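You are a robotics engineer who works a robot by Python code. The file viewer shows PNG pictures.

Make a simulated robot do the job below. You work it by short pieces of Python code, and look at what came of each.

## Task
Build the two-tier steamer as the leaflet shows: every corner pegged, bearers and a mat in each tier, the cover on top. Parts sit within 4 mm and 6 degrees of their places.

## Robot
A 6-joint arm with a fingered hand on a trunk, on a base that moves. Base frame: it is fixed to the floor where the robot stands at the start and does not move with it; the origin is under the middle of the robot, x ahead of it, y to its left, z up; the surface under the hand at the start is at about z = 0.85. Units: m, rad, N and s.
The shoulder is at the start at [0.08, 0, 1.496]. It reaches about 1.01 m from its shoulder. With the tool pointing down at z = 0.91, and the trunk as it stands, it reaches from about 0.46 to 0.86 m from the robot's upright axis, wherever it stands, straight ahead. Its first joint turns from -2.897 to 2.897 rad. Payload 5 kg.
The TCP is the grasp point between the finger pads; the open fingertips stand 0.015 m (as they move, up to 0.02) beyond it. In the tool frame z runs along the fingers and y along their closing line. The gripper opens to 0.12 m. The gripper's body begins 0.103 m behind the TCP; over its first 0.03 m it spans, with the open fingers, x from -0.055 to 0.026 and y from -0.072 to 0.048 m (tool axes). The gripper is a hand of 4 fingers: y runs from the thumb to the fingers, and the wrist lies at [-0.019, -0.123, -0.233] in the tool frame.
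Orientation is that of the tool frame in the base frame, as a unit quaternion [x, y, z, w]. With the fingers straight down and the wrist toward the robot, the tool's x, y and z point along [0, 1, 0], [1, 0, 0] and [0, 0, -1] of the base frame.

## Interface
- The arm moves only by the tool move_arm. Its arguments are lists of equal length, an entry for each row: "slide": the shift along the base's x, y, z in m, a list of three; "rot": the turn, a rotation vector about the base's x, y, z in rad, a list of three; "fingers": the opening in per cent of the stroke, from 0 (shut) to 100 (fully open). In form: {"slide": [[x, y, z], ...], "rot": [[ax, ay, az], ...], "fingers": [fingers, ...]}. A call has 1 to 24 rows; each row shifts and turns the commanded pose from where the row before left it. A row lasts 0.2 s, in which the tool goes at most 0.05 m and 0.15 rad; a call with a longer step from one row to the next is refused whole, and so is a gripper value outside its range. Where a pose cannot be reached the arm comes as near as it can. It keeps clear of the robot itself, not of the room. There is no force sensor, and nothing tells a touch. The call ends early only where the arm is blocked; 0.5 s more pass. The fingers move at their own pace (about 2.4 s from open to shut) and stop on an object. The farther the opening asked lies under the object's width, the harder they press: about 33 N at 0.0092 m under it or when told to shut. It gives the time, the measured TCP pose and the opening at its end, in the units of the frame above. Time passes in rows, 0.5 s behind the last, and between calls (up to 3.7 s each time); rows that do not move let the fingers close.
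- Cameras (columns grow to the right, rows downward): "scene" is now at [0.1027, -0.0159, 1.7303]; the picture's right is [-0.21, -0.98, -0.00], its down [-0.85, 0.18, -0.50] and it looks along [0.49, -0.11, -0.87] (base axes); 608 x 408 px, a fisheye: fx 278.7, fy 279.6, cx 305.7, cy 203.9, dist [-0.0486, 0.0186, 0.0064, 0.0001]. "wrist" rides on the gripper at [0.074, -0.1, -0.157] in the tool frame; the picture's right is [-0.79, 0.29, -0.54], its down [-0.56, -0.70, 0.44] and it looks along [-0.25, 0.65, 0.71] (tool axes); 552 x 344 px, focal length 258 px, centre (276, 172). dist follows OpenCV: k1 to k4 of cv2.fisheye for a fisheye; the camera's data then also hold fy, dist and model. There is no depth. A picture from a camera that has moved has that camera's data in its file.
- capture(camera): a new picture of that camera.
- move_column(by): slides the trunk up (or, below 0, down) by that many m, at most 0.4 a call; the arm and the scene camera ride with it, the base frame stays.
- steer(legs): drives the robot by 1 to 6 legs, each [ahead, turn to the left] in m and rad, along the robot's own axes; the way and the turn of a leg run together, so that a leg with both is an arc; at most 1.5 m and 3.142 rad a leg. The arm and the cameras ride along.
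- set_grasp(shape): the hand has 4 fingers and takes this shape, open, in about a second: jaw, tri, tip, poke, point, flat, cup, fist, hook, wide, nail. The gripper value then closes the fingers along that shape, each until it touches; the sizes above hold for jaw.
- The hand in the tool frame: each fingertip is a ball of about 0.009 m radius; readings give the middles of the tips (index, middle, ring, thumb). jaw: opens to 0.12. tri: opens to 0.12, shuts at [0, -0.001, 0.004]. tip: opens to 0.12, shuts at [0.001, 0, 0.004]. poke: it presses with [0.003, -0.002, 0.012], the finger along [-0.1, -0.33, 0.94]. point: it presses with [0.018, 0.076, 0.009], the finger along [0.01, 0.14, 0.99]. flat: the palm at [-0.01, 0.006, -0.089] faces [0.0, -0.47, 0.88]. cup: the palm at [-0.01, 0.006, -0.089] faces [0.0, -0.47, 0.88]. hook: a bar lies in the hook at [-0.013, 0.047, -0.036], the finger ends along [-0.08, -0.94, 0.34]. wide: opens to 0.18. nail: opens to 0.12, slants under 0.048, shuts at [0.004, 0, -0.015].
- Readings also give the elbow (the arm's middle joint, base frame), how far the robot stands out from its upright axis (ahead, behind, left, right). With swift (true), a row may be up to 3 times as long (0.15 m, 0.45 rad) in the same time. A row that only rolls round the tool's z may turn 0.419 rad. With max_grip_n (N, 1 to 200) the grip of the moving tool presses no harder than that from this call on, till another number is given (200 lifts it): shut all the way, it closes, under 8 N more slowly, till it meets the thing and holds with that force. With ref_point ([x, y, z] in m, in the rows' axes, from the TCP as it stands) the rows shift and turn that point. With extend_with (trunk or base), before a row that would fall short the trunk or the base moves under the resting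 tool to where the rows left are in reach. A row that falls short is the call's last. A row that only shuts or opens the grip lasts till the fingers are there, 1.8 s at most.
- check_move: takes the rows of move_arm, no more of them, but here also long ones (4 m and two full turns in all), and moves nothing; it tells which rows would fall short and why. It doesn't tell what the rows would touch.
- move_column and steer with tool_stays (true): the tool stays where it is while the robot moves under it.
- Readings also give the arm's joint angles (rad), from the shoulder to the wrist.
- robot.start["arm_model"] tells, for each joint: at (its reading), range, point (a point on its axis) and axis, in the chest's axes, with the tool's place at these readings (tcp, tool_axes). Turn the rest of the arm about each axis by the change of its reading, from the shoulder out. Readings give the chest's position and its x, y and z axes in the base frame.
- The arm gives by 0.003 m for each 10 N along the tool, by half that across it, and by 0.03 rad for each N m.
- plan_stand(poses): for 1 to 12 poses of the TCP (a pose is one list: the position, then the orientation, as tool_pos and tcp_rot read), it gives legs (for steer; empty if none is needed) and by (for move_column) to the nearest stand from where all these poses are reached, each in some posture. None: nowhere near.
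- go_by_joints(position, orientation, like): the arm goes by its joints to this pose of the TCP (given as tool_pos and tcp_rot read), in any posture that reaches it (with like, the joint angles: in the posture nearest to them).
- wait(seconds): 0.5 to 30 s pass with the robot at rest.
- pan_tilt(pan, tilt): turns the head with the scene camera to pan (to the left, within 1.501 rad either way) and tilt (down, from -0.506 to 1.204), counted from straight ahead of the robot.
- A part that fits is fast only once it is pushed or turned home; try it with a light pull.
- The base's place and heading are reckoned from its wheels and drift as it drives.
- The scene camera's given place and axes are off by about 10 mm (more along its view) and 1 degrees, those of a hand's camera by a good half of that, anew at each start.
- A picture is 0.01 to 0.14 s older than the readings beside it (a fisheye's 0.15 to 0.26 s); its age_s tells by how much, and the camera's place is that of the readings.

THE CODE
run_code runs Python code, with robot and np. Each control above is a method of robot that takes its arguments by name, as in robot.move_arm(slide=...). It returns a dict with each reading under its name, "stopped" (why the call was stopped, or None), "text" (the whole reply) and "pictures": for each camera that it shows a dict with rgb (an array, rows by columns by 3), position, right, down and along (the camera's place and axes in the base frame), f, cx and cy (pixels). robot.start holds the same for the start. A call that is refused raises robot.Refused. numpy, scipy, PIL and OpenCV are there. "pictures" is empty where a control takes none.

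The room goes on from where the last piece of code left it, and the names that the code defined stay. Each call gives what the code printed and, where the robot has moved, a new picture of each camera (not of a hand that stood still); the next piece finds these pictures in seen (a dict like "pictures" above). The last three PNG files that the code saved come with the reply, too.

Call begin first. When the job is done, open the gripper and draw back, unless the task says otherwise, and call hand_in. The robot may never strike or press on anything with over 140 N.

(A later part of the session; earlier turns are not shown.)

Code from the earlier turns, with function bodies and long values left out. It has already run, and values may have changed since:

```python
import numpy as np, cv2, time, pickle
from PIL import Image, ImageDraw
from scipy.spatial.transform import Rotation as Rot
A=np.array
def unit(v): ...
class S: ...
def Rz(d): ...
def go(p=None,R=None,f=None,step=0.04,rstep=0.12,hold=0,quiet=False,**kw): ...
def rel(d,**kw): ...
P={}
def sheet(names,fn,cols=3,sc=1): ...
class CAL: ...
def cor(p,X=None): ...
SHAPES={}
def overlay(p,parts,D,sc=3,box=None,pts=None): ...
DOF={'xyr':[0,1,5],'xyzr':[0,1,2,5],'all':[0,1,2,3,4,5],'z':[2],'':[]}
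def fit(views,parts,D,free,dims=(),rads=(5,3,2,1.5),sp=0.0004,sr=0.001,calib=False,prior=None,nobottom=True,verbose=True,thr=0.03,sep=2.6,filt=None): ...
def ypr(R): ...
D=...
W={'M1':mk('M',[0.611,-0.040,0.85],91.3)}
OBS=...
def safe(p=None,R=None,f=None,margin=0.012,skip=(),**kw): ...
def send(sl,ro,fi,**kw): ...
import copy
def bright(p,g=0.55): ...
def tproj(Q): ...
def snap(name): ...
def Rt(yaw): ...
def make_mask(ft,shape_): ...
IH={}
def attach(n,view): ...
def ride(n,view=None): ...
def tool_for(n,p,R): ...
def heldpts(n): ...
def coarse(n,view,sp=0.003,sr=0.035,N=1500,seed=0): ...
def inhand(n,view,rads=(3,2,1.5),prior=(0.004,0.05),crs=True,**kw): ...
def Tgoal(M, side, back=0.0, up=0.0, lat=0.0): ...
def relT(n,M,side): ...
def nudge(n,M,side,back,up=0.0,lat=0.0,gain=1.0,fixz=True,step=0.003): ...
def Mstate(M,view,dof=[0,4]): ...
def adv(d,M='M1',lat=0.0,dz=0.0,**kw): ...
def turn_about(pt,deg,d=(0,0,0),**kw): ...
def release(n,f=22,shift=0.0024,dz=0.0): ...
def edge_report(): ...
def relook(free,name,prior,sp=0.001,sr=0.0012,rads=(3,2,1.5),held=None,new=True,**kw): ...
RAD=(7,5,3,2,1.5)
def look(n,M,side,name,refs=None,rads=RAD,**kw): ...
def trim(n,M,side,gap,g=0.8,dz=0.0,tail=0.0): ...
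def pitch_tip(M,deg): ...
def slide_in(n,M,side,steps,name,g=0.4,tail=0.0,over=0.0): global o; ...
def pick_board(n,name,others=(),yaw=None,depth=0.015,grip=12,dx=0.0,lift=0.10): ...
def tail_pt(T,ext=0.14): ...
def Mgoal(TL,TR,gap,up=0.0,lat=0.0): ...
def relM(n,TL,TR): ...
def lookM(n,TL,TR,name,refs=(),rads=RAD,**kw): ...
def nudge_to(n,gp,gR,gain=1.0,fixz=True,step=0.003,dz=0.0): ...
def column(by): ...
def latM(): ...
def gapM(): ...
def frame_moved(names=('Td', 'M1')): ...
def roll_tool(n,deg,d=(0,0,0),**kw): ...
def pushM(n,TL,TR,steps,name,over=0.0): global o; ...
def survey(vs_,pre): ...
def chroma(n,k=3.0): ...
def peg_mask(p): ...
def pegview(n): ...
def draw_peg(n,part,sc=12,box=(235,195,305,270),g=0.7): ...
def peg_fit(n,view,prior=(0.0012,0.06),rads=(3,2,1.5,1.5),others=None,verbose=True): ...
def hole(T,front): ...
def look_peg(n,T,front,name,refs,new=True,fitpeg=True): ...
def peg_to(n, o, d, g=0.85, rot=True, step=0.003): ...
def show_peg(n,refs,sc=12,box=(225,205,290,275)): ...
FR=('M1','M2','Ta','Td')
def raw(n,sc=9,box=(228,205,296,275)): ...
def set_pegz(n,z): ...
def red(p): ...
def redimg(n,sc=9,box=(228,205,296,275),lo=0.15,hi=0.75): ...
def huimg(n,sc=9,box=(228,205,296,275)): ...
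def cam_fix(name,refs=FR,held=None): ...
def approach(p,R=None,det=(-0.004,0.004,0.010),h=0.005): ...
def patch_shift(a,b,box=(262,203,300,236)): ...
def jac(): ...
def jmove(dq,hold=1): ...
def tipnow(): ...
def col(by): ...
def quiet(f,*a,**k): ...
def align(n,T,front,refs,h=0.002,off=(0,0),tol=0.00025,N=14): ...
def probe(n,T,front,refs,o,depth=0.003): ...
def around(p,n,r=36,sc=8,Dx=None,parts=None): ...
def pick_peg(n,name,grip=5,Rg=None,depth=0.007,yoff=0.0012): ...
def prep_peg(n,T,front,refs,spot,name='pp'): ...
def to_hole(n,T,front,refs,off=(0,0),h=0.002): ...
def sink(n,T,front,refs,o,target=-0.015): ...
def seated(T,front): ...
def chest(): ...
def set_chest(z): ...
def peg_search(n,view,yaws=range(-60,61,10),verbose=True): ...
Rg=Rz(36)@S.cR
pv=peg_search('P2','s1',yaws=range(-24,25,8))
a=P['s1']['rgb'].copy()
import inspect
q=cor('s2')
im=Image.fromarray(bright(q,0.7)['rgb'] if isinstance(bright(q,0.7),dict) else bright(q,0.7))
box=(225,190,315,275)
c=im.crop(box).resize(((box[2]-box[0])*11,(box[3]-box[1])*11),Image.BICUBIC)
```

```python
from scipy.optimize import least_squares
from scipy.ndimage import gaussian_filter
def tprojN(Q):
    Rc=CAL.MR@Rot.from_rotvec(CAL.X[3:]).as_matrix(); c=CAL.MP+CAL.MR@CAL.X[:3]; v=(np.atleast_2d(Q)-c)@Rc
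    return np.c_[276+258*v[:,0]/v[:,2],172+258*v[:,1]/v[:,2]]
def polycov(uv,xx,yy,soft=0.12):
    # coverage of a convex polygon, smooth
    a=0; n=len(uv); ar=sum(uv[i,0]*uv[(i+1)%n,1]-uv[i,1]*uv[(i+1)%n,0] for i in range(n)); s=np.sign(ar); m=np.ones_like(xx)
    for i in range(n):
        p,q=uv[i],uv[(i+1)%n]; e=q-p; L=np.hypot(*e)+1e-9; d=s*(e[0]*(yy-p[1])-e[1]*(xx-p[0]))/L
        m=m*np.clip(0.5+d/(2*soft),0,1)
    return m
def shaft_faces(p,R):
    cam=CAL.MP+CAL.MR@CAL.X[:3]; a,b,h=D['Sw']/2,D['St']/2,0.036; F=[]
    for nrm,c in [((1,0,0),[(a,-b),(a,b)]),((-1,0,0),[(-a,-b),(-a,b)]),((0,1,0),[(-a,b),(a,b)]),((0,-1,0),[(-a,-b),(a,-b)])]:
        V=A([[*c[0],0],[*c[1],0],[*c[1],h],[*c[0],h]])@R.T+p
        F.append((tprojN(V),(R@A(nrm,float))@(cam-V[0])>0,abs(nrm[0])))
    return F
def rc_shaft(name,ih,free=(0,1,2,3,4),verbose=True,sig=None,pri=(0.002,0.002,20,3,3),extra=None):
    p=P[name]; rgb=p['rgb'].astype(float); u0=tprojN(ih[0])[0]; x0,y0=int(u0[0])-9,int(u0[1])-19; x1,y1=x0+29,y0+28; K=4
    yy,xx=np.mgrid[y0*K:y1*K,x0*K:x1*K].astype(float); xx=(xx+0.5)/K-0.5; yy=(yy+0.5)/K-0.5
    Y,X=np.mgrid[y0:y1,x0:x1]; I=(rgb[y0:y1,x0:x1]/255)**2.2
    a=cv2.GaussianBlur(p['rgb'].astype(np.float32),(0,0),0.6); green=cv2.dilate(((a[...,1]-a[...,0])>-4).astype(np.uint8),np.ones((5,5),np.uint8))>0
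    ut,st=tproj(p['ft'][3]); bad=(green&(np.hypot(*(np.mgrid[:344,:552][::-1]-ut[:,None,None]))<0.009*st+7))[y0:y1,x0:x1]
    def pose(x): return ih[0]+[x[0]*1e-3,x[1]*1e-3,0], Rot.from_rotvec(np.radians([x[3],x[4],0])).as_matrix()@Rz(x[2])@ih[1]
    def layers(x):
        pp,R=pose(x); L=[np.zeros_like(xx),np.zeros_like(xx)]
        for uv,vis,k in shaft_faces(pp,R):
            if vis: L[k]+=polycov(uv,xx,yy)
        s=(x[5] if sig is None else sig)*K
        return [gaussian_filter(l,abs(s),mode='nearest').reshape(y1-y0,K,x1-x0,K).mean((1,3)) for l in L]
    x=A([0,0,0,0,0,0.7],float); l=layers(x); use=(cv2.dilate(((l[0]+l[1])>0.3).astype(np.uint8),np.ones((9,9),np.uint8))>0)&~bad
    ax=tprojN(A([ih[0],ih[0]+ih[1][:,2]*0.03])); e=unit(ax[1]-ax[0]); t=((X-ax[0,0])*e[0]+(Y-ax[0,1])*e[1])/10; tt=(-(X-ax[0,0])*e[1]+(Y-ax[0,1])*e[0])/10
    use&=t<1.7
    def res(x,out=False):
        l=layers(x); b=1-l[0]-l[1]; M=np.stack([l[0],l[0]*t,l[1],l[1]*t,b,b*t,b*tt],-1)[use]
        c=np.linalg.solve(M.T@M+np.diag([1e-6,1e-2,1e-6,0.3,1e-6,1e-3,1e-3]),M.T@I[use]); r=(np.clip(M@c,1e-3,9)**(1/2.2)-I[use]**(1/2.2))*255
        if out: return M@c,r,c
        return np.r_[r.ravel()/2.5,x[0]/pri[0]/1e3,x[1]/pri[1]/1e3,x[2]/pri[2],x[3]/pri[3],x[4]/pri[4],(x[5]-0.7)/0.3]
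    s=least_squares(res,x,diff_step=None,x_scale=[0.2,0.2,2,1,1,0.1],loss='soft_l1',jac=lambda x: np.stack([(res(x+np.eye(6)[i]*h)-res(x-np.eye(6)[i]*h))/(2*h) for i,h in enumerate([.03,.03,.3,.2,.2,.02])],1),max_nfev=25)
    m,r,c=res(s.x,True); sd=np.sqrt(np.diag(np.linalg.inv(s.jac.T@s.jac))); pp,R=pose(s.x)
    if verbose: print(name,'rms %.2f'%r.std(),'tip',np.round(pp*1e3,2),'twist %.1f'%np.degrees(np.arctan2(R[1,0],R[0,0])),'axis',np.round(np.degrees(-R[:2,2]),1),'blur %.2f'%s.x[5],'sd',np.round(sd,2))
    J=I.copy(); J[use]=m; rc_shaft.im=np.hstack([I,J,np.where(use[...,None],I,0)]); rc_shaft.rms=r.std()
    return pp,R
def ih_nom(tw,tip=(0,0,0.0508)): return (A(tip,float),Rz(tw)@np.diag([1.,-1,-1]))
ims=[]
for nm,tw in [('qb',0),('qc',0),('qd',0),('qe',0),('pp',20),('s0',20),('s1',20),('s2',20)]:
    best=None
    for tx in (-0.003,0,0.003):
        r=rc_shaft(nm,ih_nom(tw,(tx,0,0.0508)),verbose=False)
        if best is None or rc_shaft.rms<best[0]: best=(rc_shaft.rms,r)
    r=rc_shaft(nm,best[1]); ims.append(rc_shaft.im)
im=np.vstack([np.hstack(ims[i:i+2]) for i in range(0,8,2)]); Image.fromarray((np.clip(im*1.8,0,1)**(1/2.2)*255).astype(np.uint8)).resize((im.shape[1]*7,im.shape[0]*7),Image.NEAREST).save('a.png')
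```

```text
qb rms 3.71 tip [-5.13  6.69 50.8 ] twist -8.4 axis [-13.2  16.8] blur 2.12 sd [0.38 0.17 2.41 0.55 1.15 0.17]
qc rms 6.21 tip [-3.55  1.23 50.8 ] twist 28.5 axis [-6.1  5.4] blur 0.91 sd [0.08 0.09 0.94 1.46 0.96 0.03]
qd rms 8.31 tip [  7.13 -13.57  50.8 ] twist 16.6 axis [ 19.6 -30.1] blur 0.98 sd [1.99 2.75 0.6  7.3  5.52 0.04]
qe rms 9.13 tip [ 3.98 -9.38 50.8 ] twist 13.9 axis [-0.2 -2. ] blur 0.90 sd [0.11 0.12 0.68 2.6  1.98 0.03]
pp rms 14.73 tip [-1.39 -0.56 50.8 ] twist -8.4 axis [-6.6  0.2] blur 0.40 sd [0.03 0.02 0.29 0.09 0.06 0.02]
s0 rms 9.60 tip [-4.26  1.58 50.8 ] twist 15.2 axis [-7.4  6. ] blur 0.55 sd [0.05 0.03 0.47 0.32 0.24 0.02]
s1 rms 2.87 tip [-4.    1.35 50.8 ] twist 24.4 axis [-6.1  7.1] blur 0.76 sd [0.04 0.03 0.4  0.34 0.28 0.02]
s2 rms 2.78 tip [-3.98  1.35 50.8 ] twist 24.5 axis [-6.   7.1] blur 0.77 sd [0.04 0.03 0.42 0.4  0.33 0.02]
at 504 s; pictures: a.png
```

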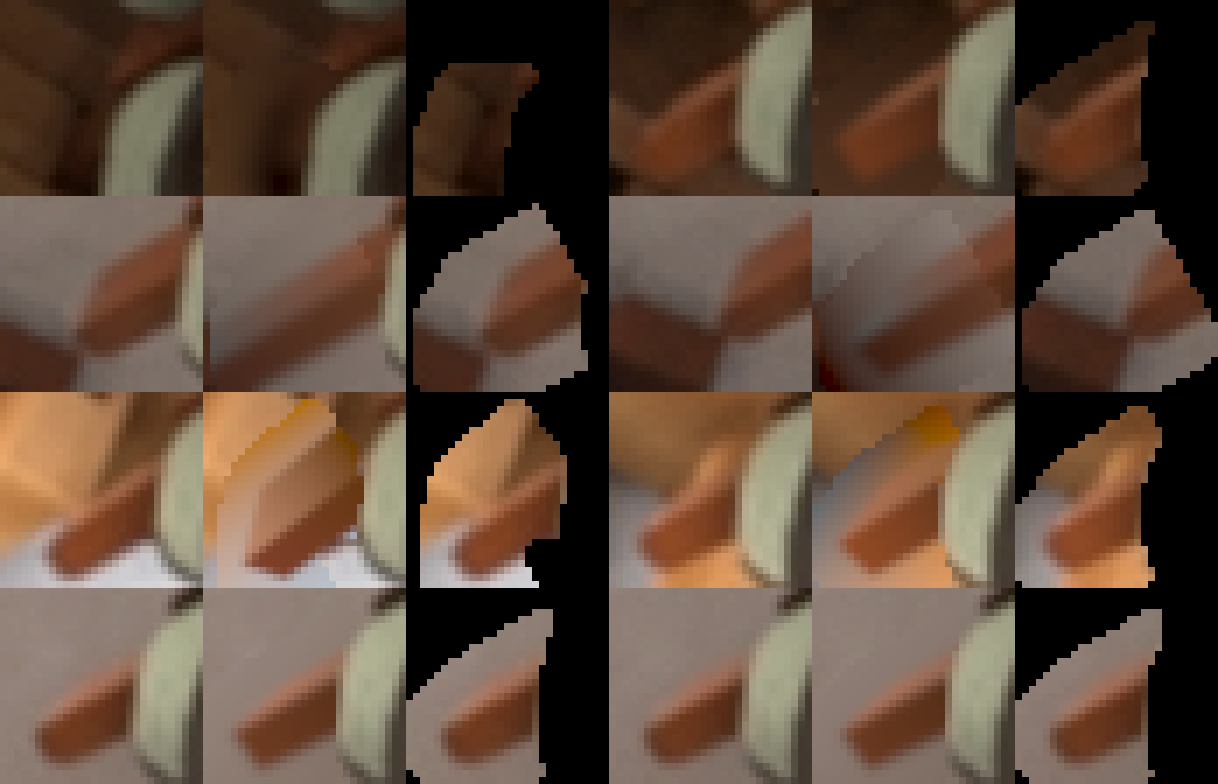

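```python
pp,R=rc_shaft('s2',ih_nom(24,(-0.004,0.00135,0.0508)),pri=(0.002,0.002,20,3,0.5))
utip=tprojN(pp)[0]; print(utip)
def pose6(x): return A(x[:3])*1e-3, Rot.from_rotvec(np.radians([x[3],x[4],0])).as_matrix()@Rz(24)@np.diag([1.,-1,-1])
nrm=A([-0.407,0.914,0])
# shaft line from the fit
l0=tprojN(A([pp,pp+R[:,2]*0.015])); e=unit(l0[1]-l0[0]); nn=A([-e[1],e[0]])
def rs(x):
    p,R=pose6(x); T=lambda v:p+R@A(v)
    r=list((tprojN(p)[0]-utip)/0.15); r.append((tprojN(T([0,0,0.015]))[0]-l0[1])@nn/0.15)
    r+=list((tprojN(T([0.009,-0.005,0.054]))[0]-[287.1,214.5])/0.5); r+=list((tprojN(T([0.009,-0.005,0.036]))[0]-[266.6,227.2])/0.5)
    r.append((nrm@T([0,0,0.047])-0.00173)/0.0006); r.append((x[2]-50.8)/2)
    return A(r)
s=least_squares(rs,[-4,1.3,50.8,0,0]); print(np.round(s.x,2),np.round(s.fun,1),np.round(np.sqrt(np.diag(np.linalg.inv(s.jac.T@s.jac))),2))
IH['P2']=pose6(s.x); S.pegz=IH['P2'][0][2]; ride('P2','s2'); print(ypr(W['P2']['R']),W['P2']['p'])
Image.fromarray(draw_peg('s2',{'P2':W['P2']})).save('a.png')
```

```text
s2 rms 2.82 tip [-3.89  1.2  50.8 ] twist 24.7 axis [-3.1  3.5] blur 0.76 sd [0.06 0.09 0.43 1.71 1.31 0.02]
[252.488  244.4039]
[-4.17  1.92 52.32 -2.52  0.64] [-1.9 -1.   3.1 -6.9  3.5  8.8 -9.5  0.1  0.8] [0.33 0.41 0.79 0.41 0.37]
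[105.096   -1.6596  -2.4348] [0.3481 0.1081 0.9022]
at 504 s; pictures: a.png
```

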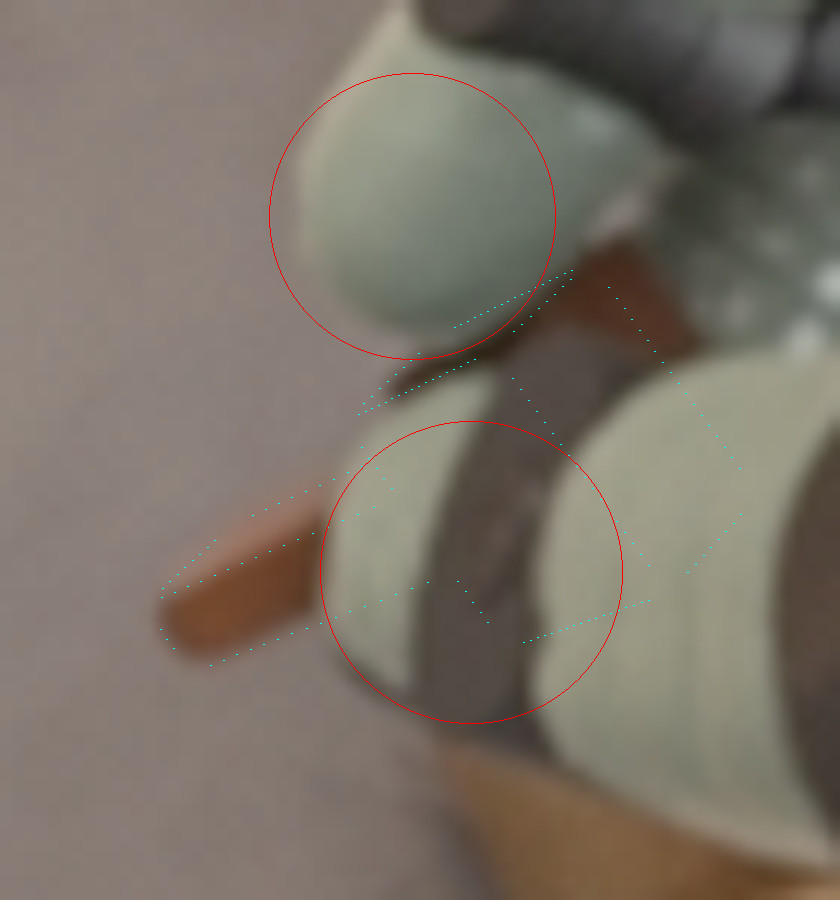

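```python
def rs(x):
    p,R=pose6(x); T=lambda v:p+R@A(v)
    r=list((tprojN(p)[0]-utip)/0.15); r.append((tprojN(T([0,0,0.015]))[0]-l0[1])@nn/0.15)
    r+=list((tprojN(T([0.009,-0.005,0.054]))[0]-[287.1,214.3])/0.6); r+=list((tprojN(T([0.009,0.005,0.036]))[0]-[266.4,227.5])/0.6)
    r.append((nrm@T([0,0,0.047])-0.00173)/0.0006); r.append((x[2]-50.8)/2)
    return A(r)
s=least_squares(rs,[-4,1.3,50.8,0,0]); print(np.round(s.x,2),np.round(s.fun,1),np.round(np.sqrt(np.diag(np.linalg.inv(s.jac.T@s.jac))),2))
IH['P2']=pose6(s.x); S.pegz=IH['P2'][0][2]; ride('P2','s2'); print(ypr(W['P2']['R']),W['P2']['p'])
a=draw_peg('s2',{'P2':W['P2']})
b=draw_peg('qd',{})
Image.fromarray(np.hstack([a,b])).save('a.png')
```

```text
[-2.71  0.01 48.12  0.57  2.11] [-0.6 -1.3  1.9 -0.3 -1.5 -1.4  0.2  0.9 -1.3] [0.34 0.43 0.83 0.45 0.41]
[105.0474  -1.7454   0.9932] [0.3457 0.108  0.9064]
at 504 s; pictures: a.png
```

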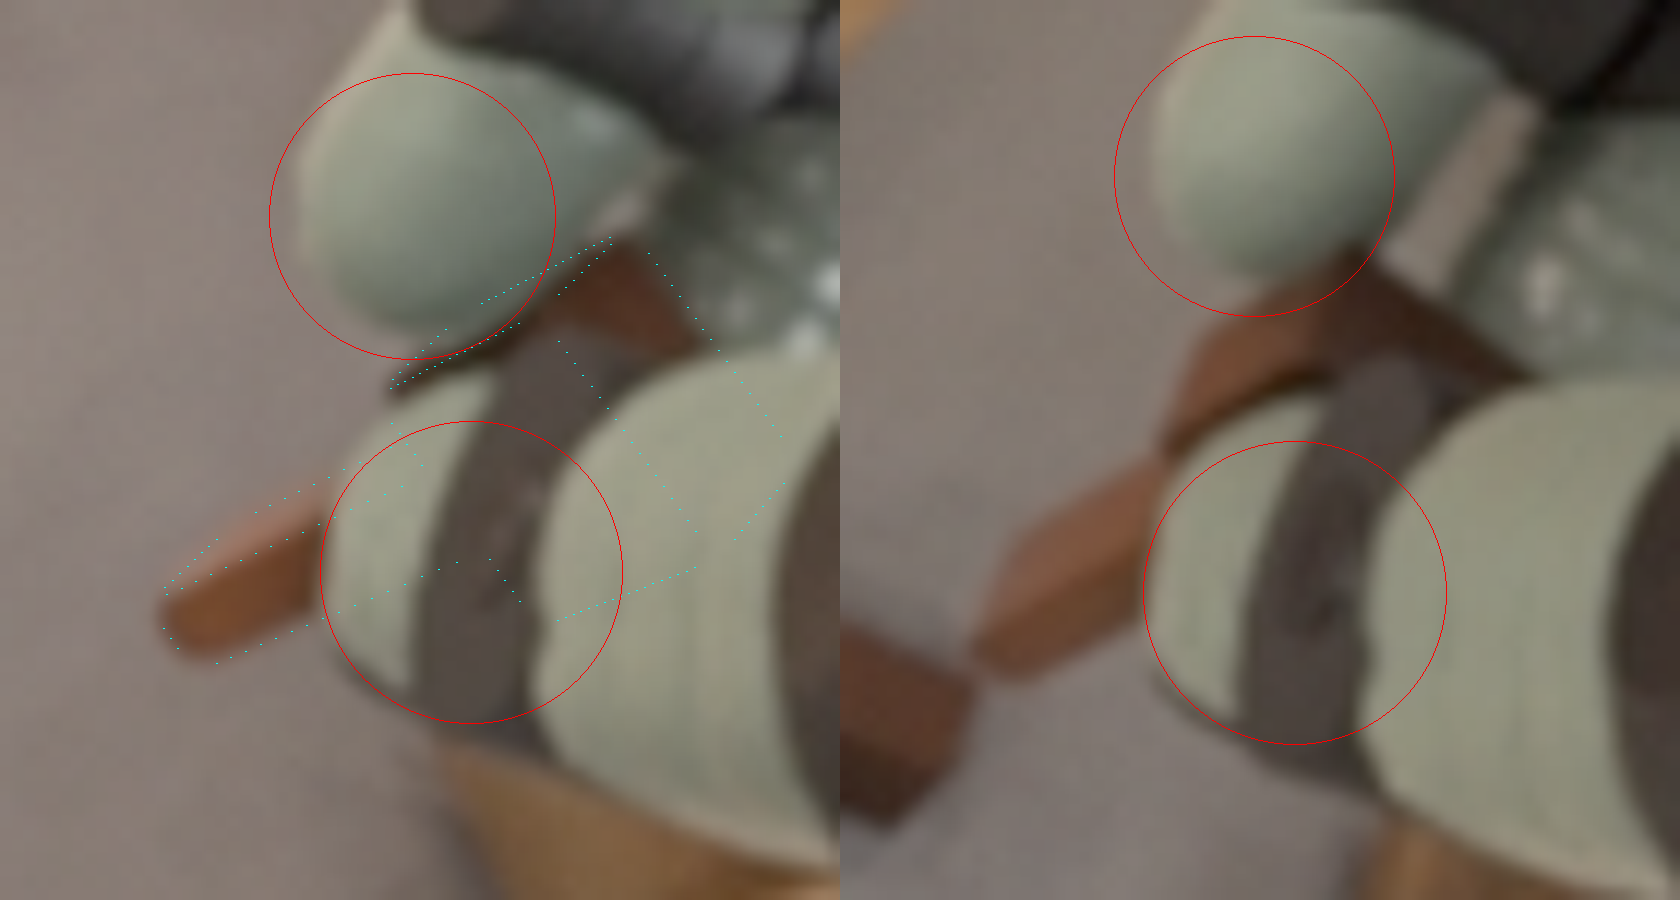

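```python
set_pegz('P2',0.0492)
gR=Rz((ypr(W['Td']['R'])[0]+90)%180)
tp,tR=tool_for('P2',A([0.345,0.085,0.906]),gR); print(tp,ypr(tR))
safe(tp,tR,hold=2,step=0.01,rstep=0.05,quiet=True,skip=('pegs',),margin=0.006)
snap('s3'); print(S.w,S.ft[[0,1,3]].ravel())
pp,R=rc_shaft('s3',IH['P2'],pri=(0.002,0.002,20,0.5,0.5)); print(IH['P2'][0])
ride('P2','s3'); print(ypr(W['P2']['R']))
Image.fromarray(draw_peg('s3',{'P2':W['P2']})).save('a.png')
```

```text
[0.3419 0.089  0.955 ] [115.4956   2.1077 179.4257]
0.0022 [ 0.0113  0.0072  0.0038 -0.0109  0.0105  0.005  -0.0001 -0.0121  0.0031]
s3 rms 6.24 tip [-2.79  0.05 49.2 ] twist 26.3 axis [ 0.4 -0.7] blur 0.82 sd [0.05 0.04 0.45 0.53 0.44 0.02]
[-0.0031  0.0005  0.0492]
[91.3133  0.0267 -0.0188]
at 506 s; pictures: scene, wrist, a.png
```

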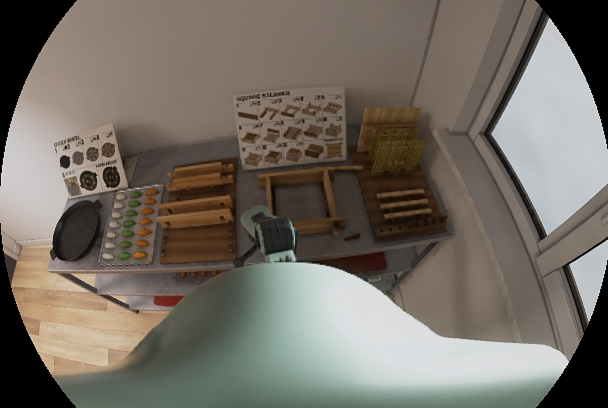

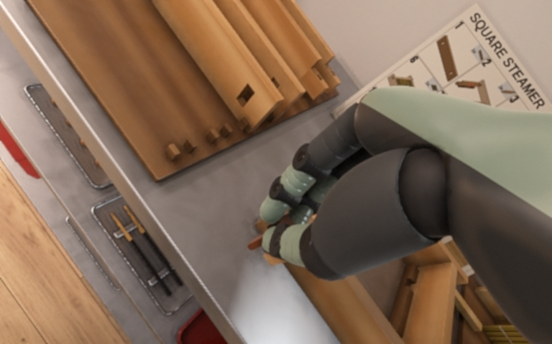

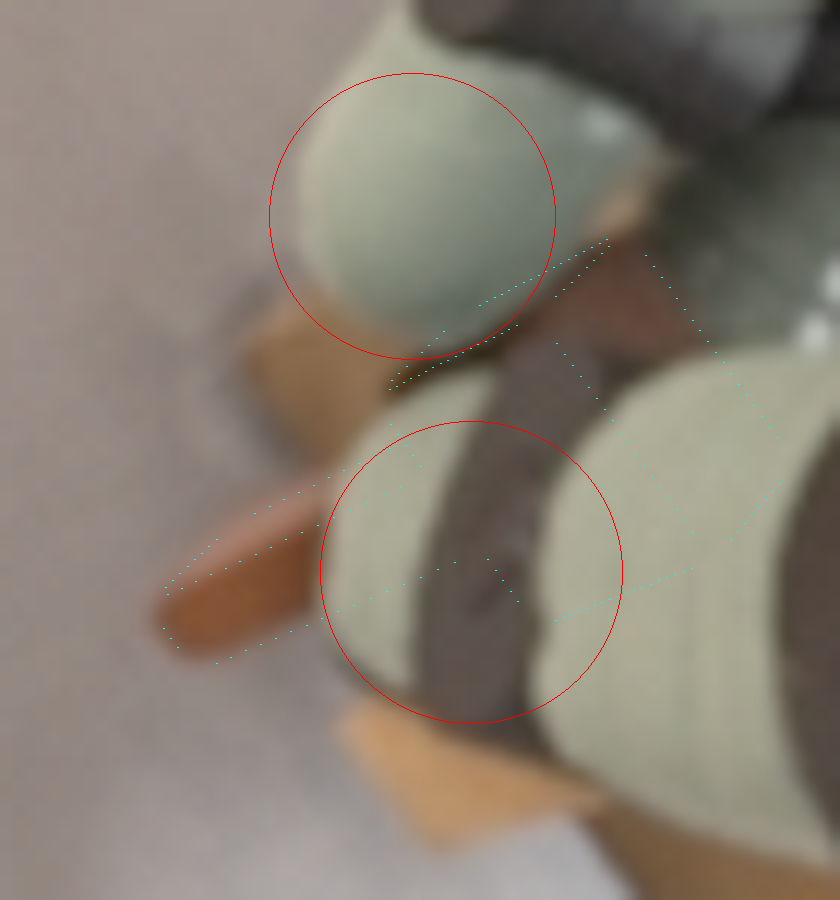

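```python
print(patch_shift(P['s2'],P['s3']))
IH['P2']=(A([-0.0028,0.0001,0.0492]),IH['P2'][1]); set_pegz('P2',0.0496)
o=to_hole('P2','Td',True,FR,h=0.003)
Image.fromarray(show_peg('P2',FR)).save('a.png')
print(patch_shift(P['s3'],P['al']))
```

```text
[ 0.1786 -0.0209]
   aligned after 13 tip-hole [-0.57  0.65  2.81] ypr [-0.1  0.2  0. ]
[-0.1151 -0.0582]
at 516 s; pictures: scene, wrist, a.png
```

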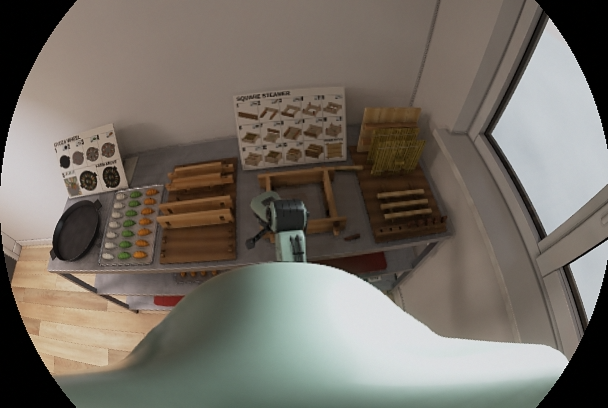

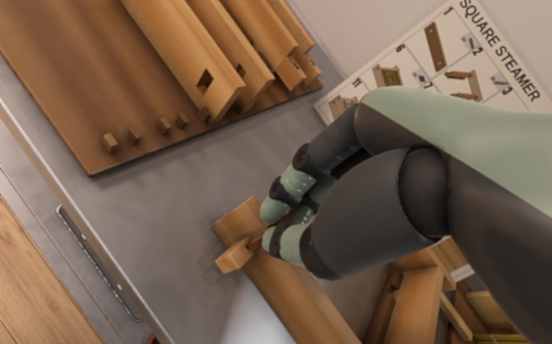

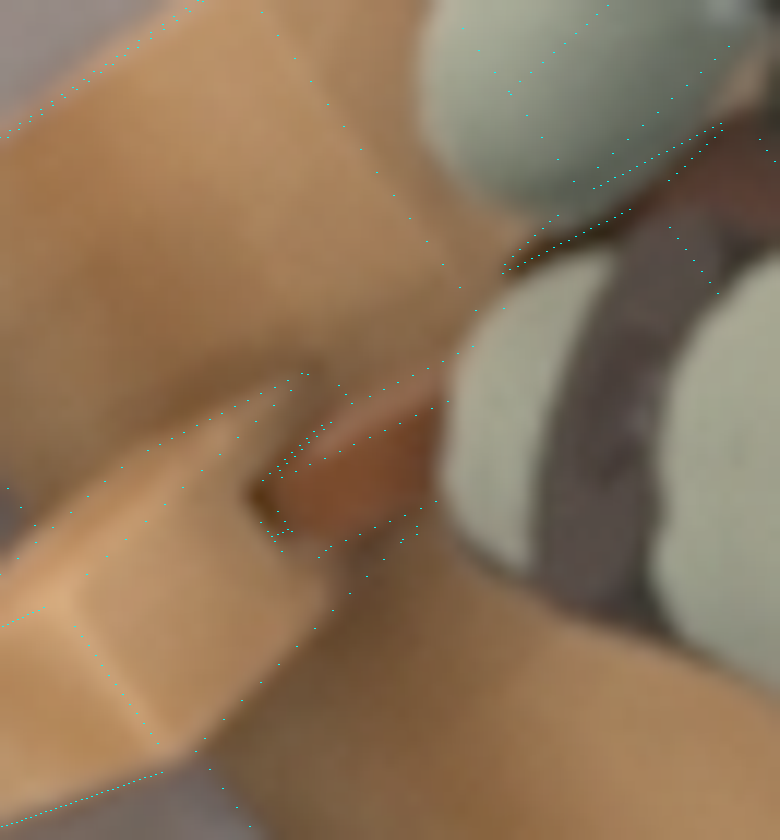

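```python
o=align('P2','Td',True,FR,h=0.0025,tol=0.0003,N=16)
if np.abs(o['d'][:2]).max()<0.0004:
    ok,o=probe('P2','Td',True,FR,o); print(ok)
Image.fromarray(show_peg('P2',FR)).save('a.png')
```

```text
aligned after 12 tip-hole [-0.11 -0.26  2.12] ypr [-0.1  0.1  0. ]
   down: tip-hole [ 0.15  0.17 -0.87] shift [-0.03  0.04] w 0.0022
   down: tip-hole [-0.25  0.15 -2.44] shift [-0.05  0.03] w 0.0027
   down: tip-hole [ 0.31  0.08 -4.05] shift [-0.01  0.01] w 0.0027
True
at 524 s; pictures: scene, wrist, a.png
```

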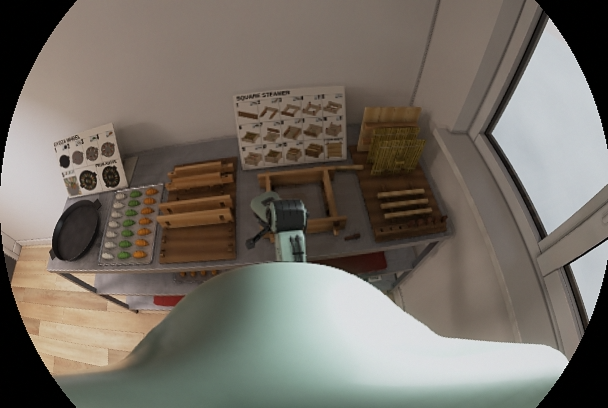

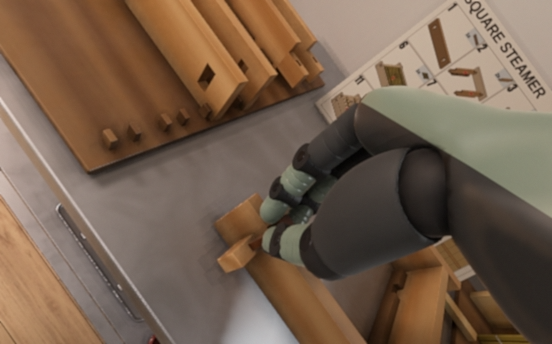

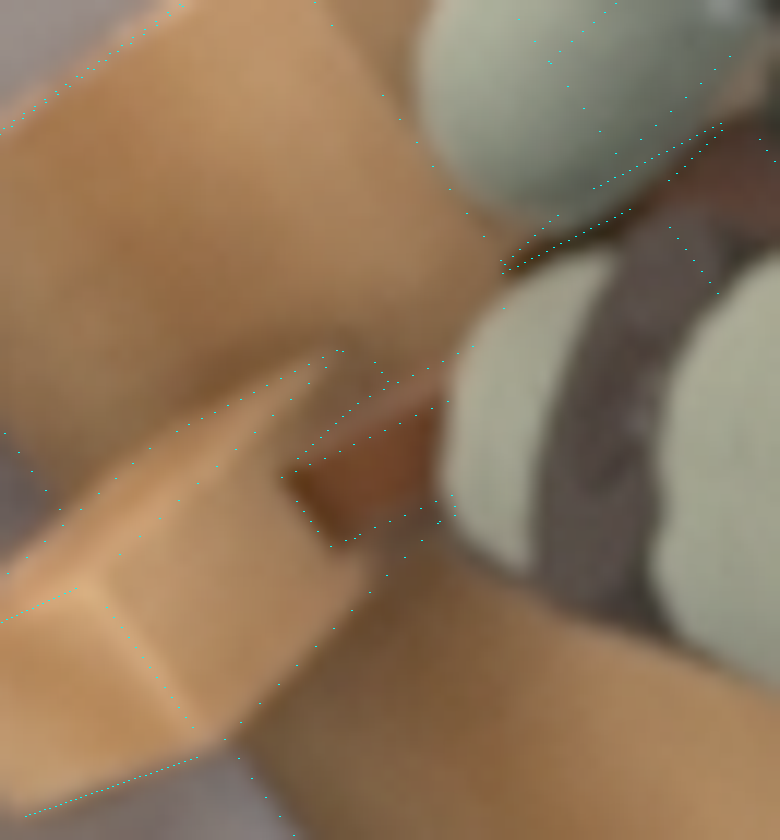

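```python
o=sink('P2','Td',True,FR,o,target=-0.014)
send([[0,0,0]]*3,[[0,0,0]]*3,[18]*3)
rel([0,0,0.03],step=0.01,hold=1,quiet=True)
W['P2']=seated('Td',True)
set_chest(1.45)
safe(A([0.37,0.0,1.0]),Rt(0),hold=2,quiet=True)
snap('t0')
q=fit([cor('t0')],{k:W[k] for k in FR+('P1','P2')},D,{k:'' for k in FR},rads=RAD,sp=0.001,sr=0.0012)[0]
Image.fromarray(overlay(bright(q,0.8),{k:W[k] for k in FR+('P1','P2')},D,4,(150,170,400,344))).save('a.png')
```

```text
sink: tip-hole [ 0.13  0.2  -7.82] shift [ 0.01 -0.  ] lowest tip over board 9.0
   sink: tip-hole [ -0.05   0.27 -12.15] shift [-0.02 -0.01] lowest tip over board 4.4
   sink: tip-hole [ -0.06   0.27 -13.45] shift [0.   0.02] lowest tip over board 3.0
chest [-0.1202, 0.0003, 1.4454] elbow [-0.023, 0.0004, 1.0377]
t 529.4 p [0.3877 0.0619 0.9667] err mm [-0.6  1.4  0.1] rot err deg [-0.21  0.01 -0.24] w 0.0206
fit: n 455 med|e| 0.26 px inl 0.86
   M1 p [614.9 -40.8 850.7] ypr [91.59  0.    0.  ] sd [0. 0. 0.] [0. 0. 0.] n 116
   M2 p [405.4 -46.8 850.7] ypr [91.48  0.    0.  ] sd [0. 0. 0.] [0. 0. 0.] n 120
   Ta p [ 512.8 -148.8  850.7] ypr [1.57 0.   0.  ] sd [0. 0. 0.] [0. 0. 0.] n 38
   Td p [507.3  61.4 850.7] ypr [-178.49    0.      0.  ] sd [0. 0. 0.] [0. 0. 0.] n 181
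at 531 s; pictures: scene, wrist, a.png
```

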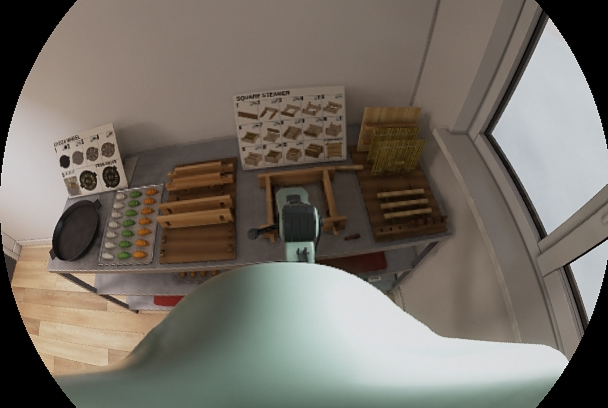

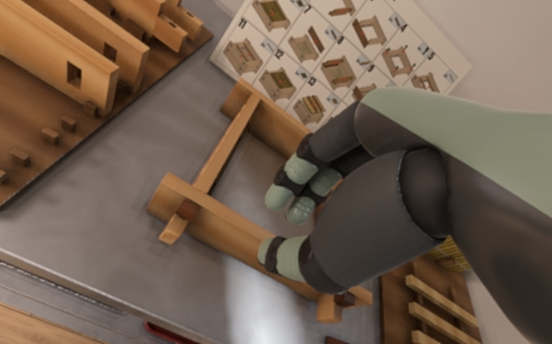

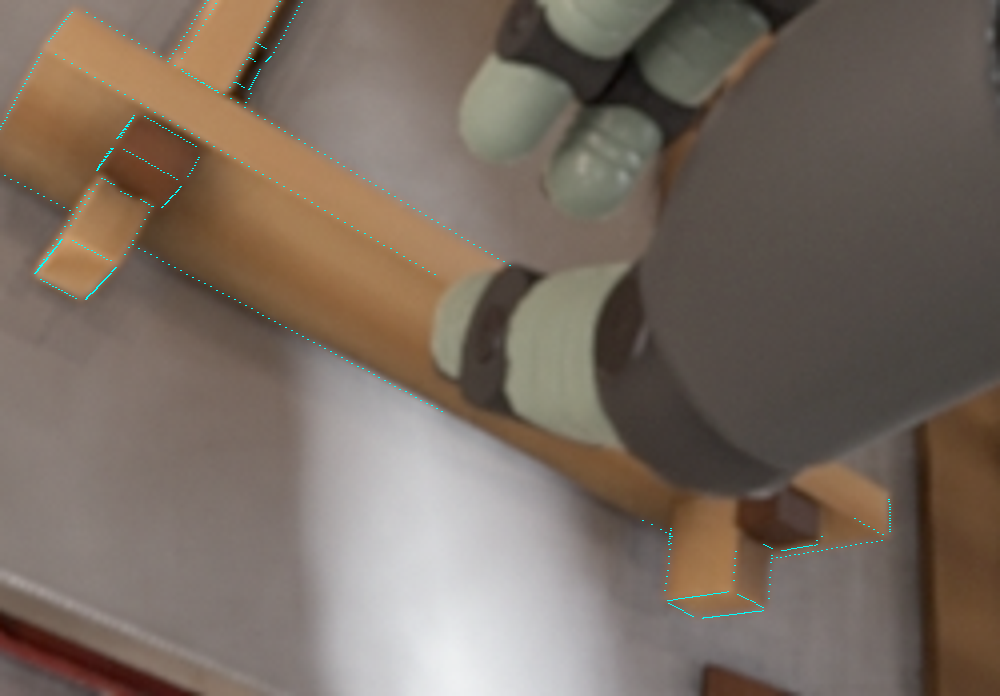

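```python
Rg=Rt(1.42)
pg=W['P3']['p']+[0,0,D['PL']-0.007]+Rg@A([0.0,0.0012,-0.004])
print(pg, OBS)
safe(A([0.37,-0.2,1.02]),Rg,f=18,quiet=True,max_grip_n=2.5)
safe(pg+[0,0,0.03],Rg,f=18,hold=2,skip=('pegs',),quiet=True)
snap('u0')
Wp={k:copy.deepcopy(W[k]) for k in ['P3','P4','P5','P6','P7']}
import inspect; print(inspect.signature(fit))
q=fit([cor('u0')],Wp,D,{k:'xy' for k in ['P3','P4']},rads=(3,2,1.5),sp=1e-6,sr=1e-6,nobottom=False)[0]
print(W['P3']['p'],W['P4']['p'])
Image.fromarray(overlay(bright(q,0.6),Wp,D,8,(200,180,330,290))).save('a.png')
```

```text
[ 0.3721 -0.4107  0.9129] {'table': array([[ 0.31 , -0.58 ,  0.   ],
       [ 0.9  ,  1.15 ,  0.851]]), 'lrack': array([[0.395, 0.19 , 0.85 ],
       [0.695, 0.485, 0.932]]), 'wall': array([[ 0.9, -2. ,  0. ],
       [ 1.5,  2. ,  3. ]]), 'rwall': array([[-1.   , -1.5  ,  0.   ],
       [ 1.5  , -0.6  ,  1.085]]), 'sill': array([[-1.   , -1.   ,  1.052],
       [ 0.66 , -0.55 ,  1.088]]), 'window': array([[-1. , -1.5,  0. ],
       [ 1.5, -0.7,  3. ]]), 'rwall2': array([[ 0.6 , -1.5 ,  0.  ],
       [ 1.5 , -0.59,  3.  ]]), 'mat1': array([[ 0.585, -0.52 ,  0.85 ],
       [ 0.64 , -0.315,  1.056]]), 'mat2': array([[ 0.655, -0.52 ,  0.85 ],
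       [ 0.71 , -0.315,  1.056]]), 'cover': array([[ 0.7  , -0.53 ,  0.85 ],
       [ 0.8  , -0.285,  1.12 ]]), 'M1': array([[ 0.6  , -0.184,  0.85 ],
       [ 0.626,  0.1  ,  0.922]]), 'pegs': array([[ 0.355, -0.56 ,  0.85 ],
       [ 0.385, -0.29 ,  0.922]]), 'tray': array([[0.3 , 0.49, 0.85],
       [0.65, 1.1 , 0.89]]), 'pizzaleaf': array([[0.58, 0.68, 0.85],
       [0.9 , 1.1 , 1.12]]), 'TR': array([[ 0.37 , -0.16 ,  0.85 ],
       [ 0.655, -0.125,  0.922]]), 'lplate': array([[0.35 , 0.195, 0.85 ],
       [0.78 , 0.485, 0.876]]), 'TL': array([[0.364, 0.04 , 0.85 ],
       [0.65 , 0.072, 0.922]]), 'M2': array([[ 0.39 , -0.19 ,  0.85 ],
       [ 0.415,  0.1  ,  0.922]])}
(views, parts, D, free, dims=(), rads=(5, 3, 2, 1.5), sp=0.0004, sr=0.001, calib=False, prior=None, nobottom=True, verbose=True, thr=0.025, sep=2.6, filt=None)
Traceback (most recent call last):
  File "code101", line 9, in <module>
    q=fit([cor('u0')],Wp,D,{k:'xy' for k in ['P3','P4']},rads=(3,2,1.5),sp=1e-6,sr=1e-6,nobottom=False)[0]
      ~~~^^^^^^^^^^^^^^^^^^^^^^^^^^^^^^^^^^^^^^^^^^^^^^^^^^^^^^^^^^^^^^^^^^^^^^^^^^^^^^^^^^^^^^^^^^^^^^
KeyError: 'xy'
at 534 s; pictures: scene, wrist
```

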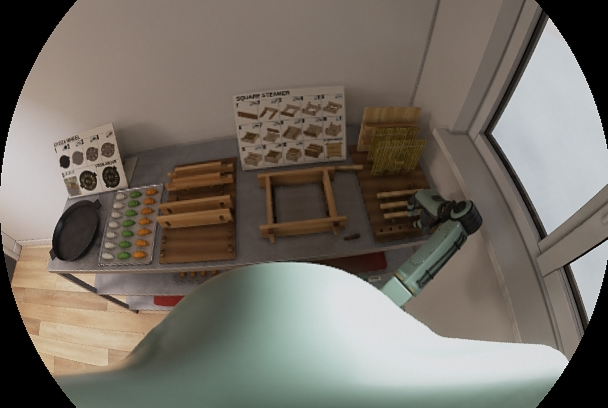

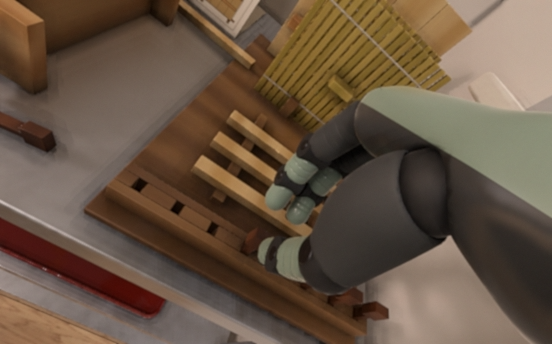

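```python
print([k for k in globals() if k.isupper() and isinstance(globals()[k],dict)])
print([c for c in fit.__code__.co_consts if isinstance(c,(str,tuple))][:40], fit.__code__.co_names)
try: print(DOF)
except Exception as e: print(e)
safe(pg+[0.012,-0.02,0.025],Rg,f=18,hold=2,skip=('pegs',),quiet=True)
snap('u0'); q=cor('u0')
Image.fromarray(overlay(bright(q,0.6),Wp,D,8,(170,170,300,280))).save('a.png')
```

```text
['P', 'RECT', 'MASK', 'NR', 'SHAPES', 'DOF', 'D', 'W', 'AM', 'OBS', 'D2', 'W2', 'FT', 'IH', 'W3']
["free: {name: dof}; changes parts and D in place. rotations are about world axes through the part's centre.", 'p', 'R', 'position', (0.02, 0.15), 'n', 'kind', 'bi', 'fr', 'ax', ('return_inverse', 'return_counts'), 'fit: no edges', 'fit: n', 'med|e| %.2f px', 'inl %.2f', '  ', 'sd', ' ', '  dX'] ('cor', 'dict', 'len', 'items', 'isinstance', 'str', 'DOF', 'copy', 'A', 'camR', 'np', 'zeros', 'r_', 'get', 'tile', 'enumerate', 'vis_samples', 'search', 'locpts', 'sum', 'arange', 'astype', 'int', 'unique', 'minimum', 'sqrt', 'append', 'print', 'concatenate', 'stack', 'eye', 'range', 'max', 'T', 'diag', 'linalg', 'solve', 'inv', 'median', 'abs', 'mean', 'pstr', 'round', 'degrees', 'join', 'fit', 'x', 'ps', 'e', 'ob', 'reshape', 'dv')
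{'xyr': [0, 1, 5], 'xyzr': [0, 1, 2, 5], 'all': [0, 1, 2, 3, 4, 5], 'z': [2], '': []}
at 535 s; pictures: scene, wrist, a.png
```

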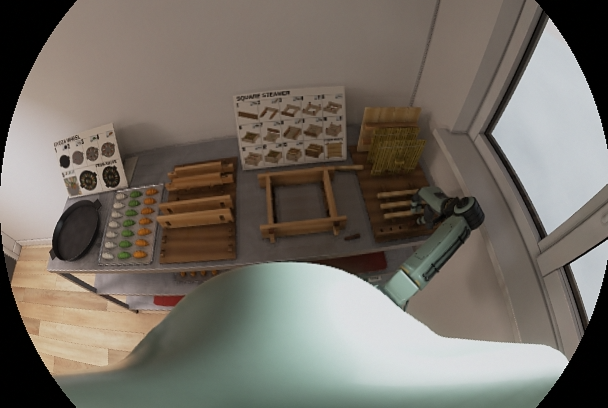

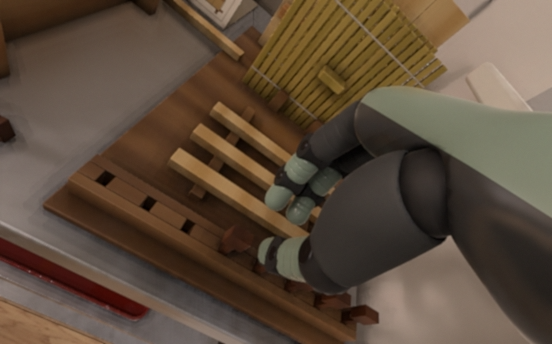

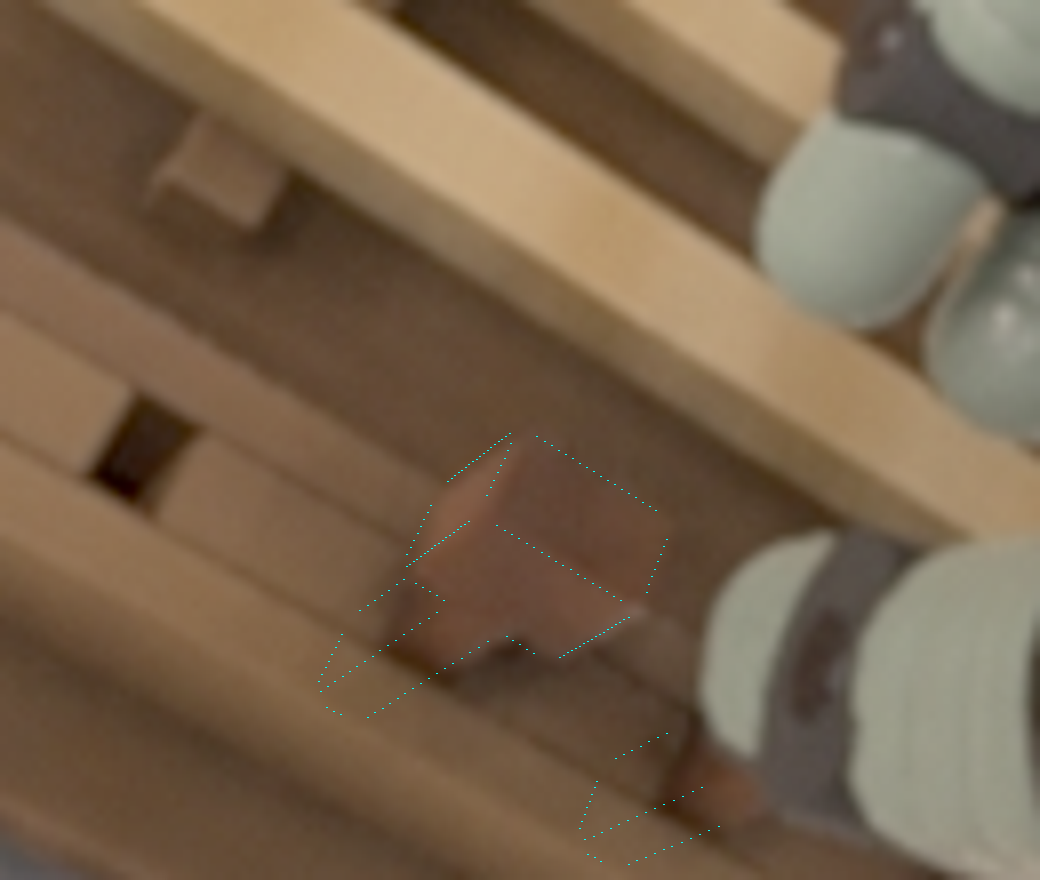

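```python
SHAPES['PH']=lambda D:([A([[-0.009,-0.005,0.036],[0.009,0.005,0.054]])],[])
def rack_fit(n,name,show=True):
    q=pegview(name); q['hm']=make_mask(P[name]['ft'],'tri'); Wp={n:dict(kind='PH',p=W[n]['p'].copy(),R=W[n]['R'].copy())}
    r=fit([q],Wp,D,{n:'xyr'},rads=(3,2,1.5,1.5),sp=1e-6,sr=1e-6,nobottom=False,prior={n:(0.0015,0.04)},sep=2.0,verbose=False)
    print('   rack fit med %.2f n %d'%(np.median(abs(fit.e)),len(fit.e)),'shift',np.round((Wp[n]['p']-W[n]['p'])*1e3,2),'yaw',np.round(ypr(Wp[n]['R'])[0],1))
    if show: Image.fromarray(overlay(bright(r[0],0.6),Wp,D,10,(200,200,290,280))).save('a.png')
    return Wp[n]
res=[rack_fit('P3','u0')]
for d in ([0.012,-0.014,0.02],[0.016,-0.01,0.02]):
    go(pg+d,hold=2,quiet=True); snap('u1'); res.append(rack_fit('P3','u1'))
```

```text
rack fit med 0.17 n 53 shift [ 0.31 -0.8   0.  ] yaw 90.9
   rack fit med 0.09 n 45 shift [-0.21 -0.66  0.  ] yaw 91.1
   rack fit med 0.18 n 50 shift [-0.1 -0.8  0. ] yaw 90.9
at 537 s; pictures: scene, wrist, a.png
```

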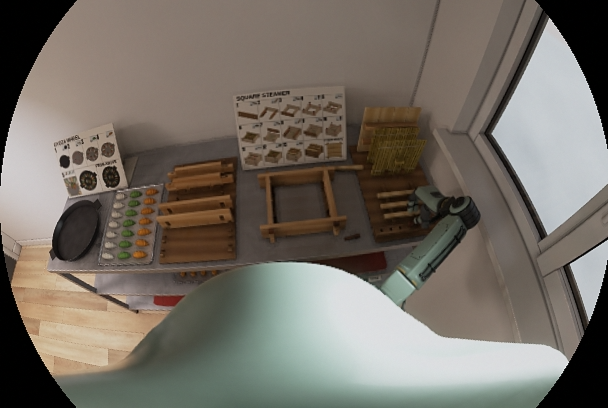

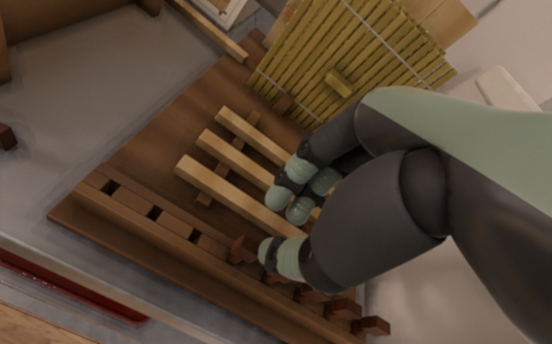

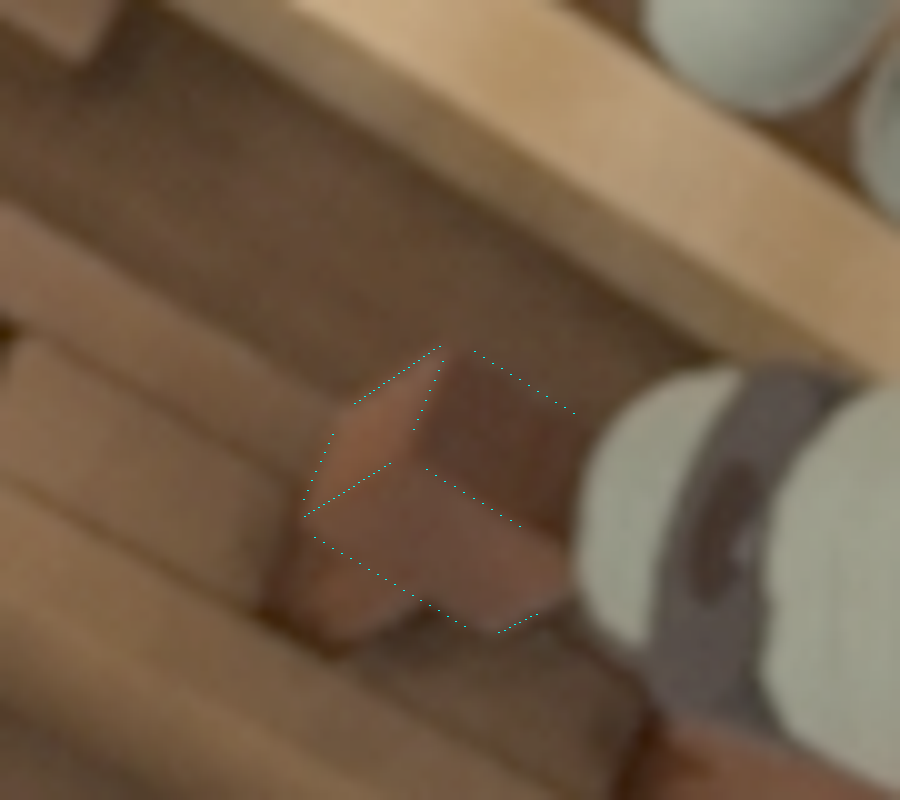

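```python
for k in ['P3','P4','P5','P6','P7']: W[k]['p']=W[k]['p']+[0,-0.00075,0]
def pick_peg(n,name,grip=2.5,Rg=None,depth=0.007,yoff=0.0012,xoff=0.0,lift=True,f0=18):
    Rg=Rt(1.42) if Rg is None else Rg
    pg=W[n]['p']+W[n]['R']@A([0,0,D['PL']-depth])+Rg@A([-xoff,yoff,-0.004])
    safe(pg+[0,0,0.025],Rg,f=f0,hold=1,skip=('pegs',),quiet=True,max_grip_n=grip)
    go(pg+[0,0,0.002],step=0.008,hold=1,quiet=True)
    for i in range(8):
        snap(name+'a'); q=cor(name+'a'); e=q['tp']-pg; et=Rg.T@e
        if abs(et[0])<0.0004 and abs(et[1])<0.0006 and abs(et[2])<0.001: break
        go(S.cp-0.6*e,step=0.003,hold=1,quiet=True)
    print('   at grasp err (tool axes)',np.round(et*1e3,1),i)
    go(f=0,max_grip_n=grip,hold=4,quiet=True); snap(name+'b'); attach(n,name+'b'); S.pegz=IH[n][0][2]; print('   w',S.w,S.ft[[0,1,3]].ravel(),'tip in hand',np.round(IH[n][0]*1e3,1))
    if lift:
        col(0.012); col(0.022); snap(name+'c'); print('   w',S.w,S.ft[[0,1,3]].ravel(),'shift',np.round(patch_shift(P[name+'b'],P[name+'c']),2))
set_chest(1.42)
pick_peg('P3','v',lift=False)
Image.fromarray(draw_peg('vb',{'P3':W['P3']},g=0.5)).save('a.png')
```

```text
chest [-0.118, 0.001, 1.4224] elbow [0.0722, -0.1689, 1.0679]
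t 538.1 p [ 0.3863 -0.4207  0.9323] err mm [-1.8 -0.  -0.6] rot err deg [ 0.12 -0.24  0.29] w 0.0206
   at grasp err (tool axes) [0.4 0.8 1. ] 7
   w 0.006 [ 0.0116  0.0124  0.0048 -0.0115  0.0122  0.0049 -0.0003 -0.0128  0.0042] tip in hand [-0.9 -3.2 51.2]
at 546 s; pictures: scene, wrist, a.png
```

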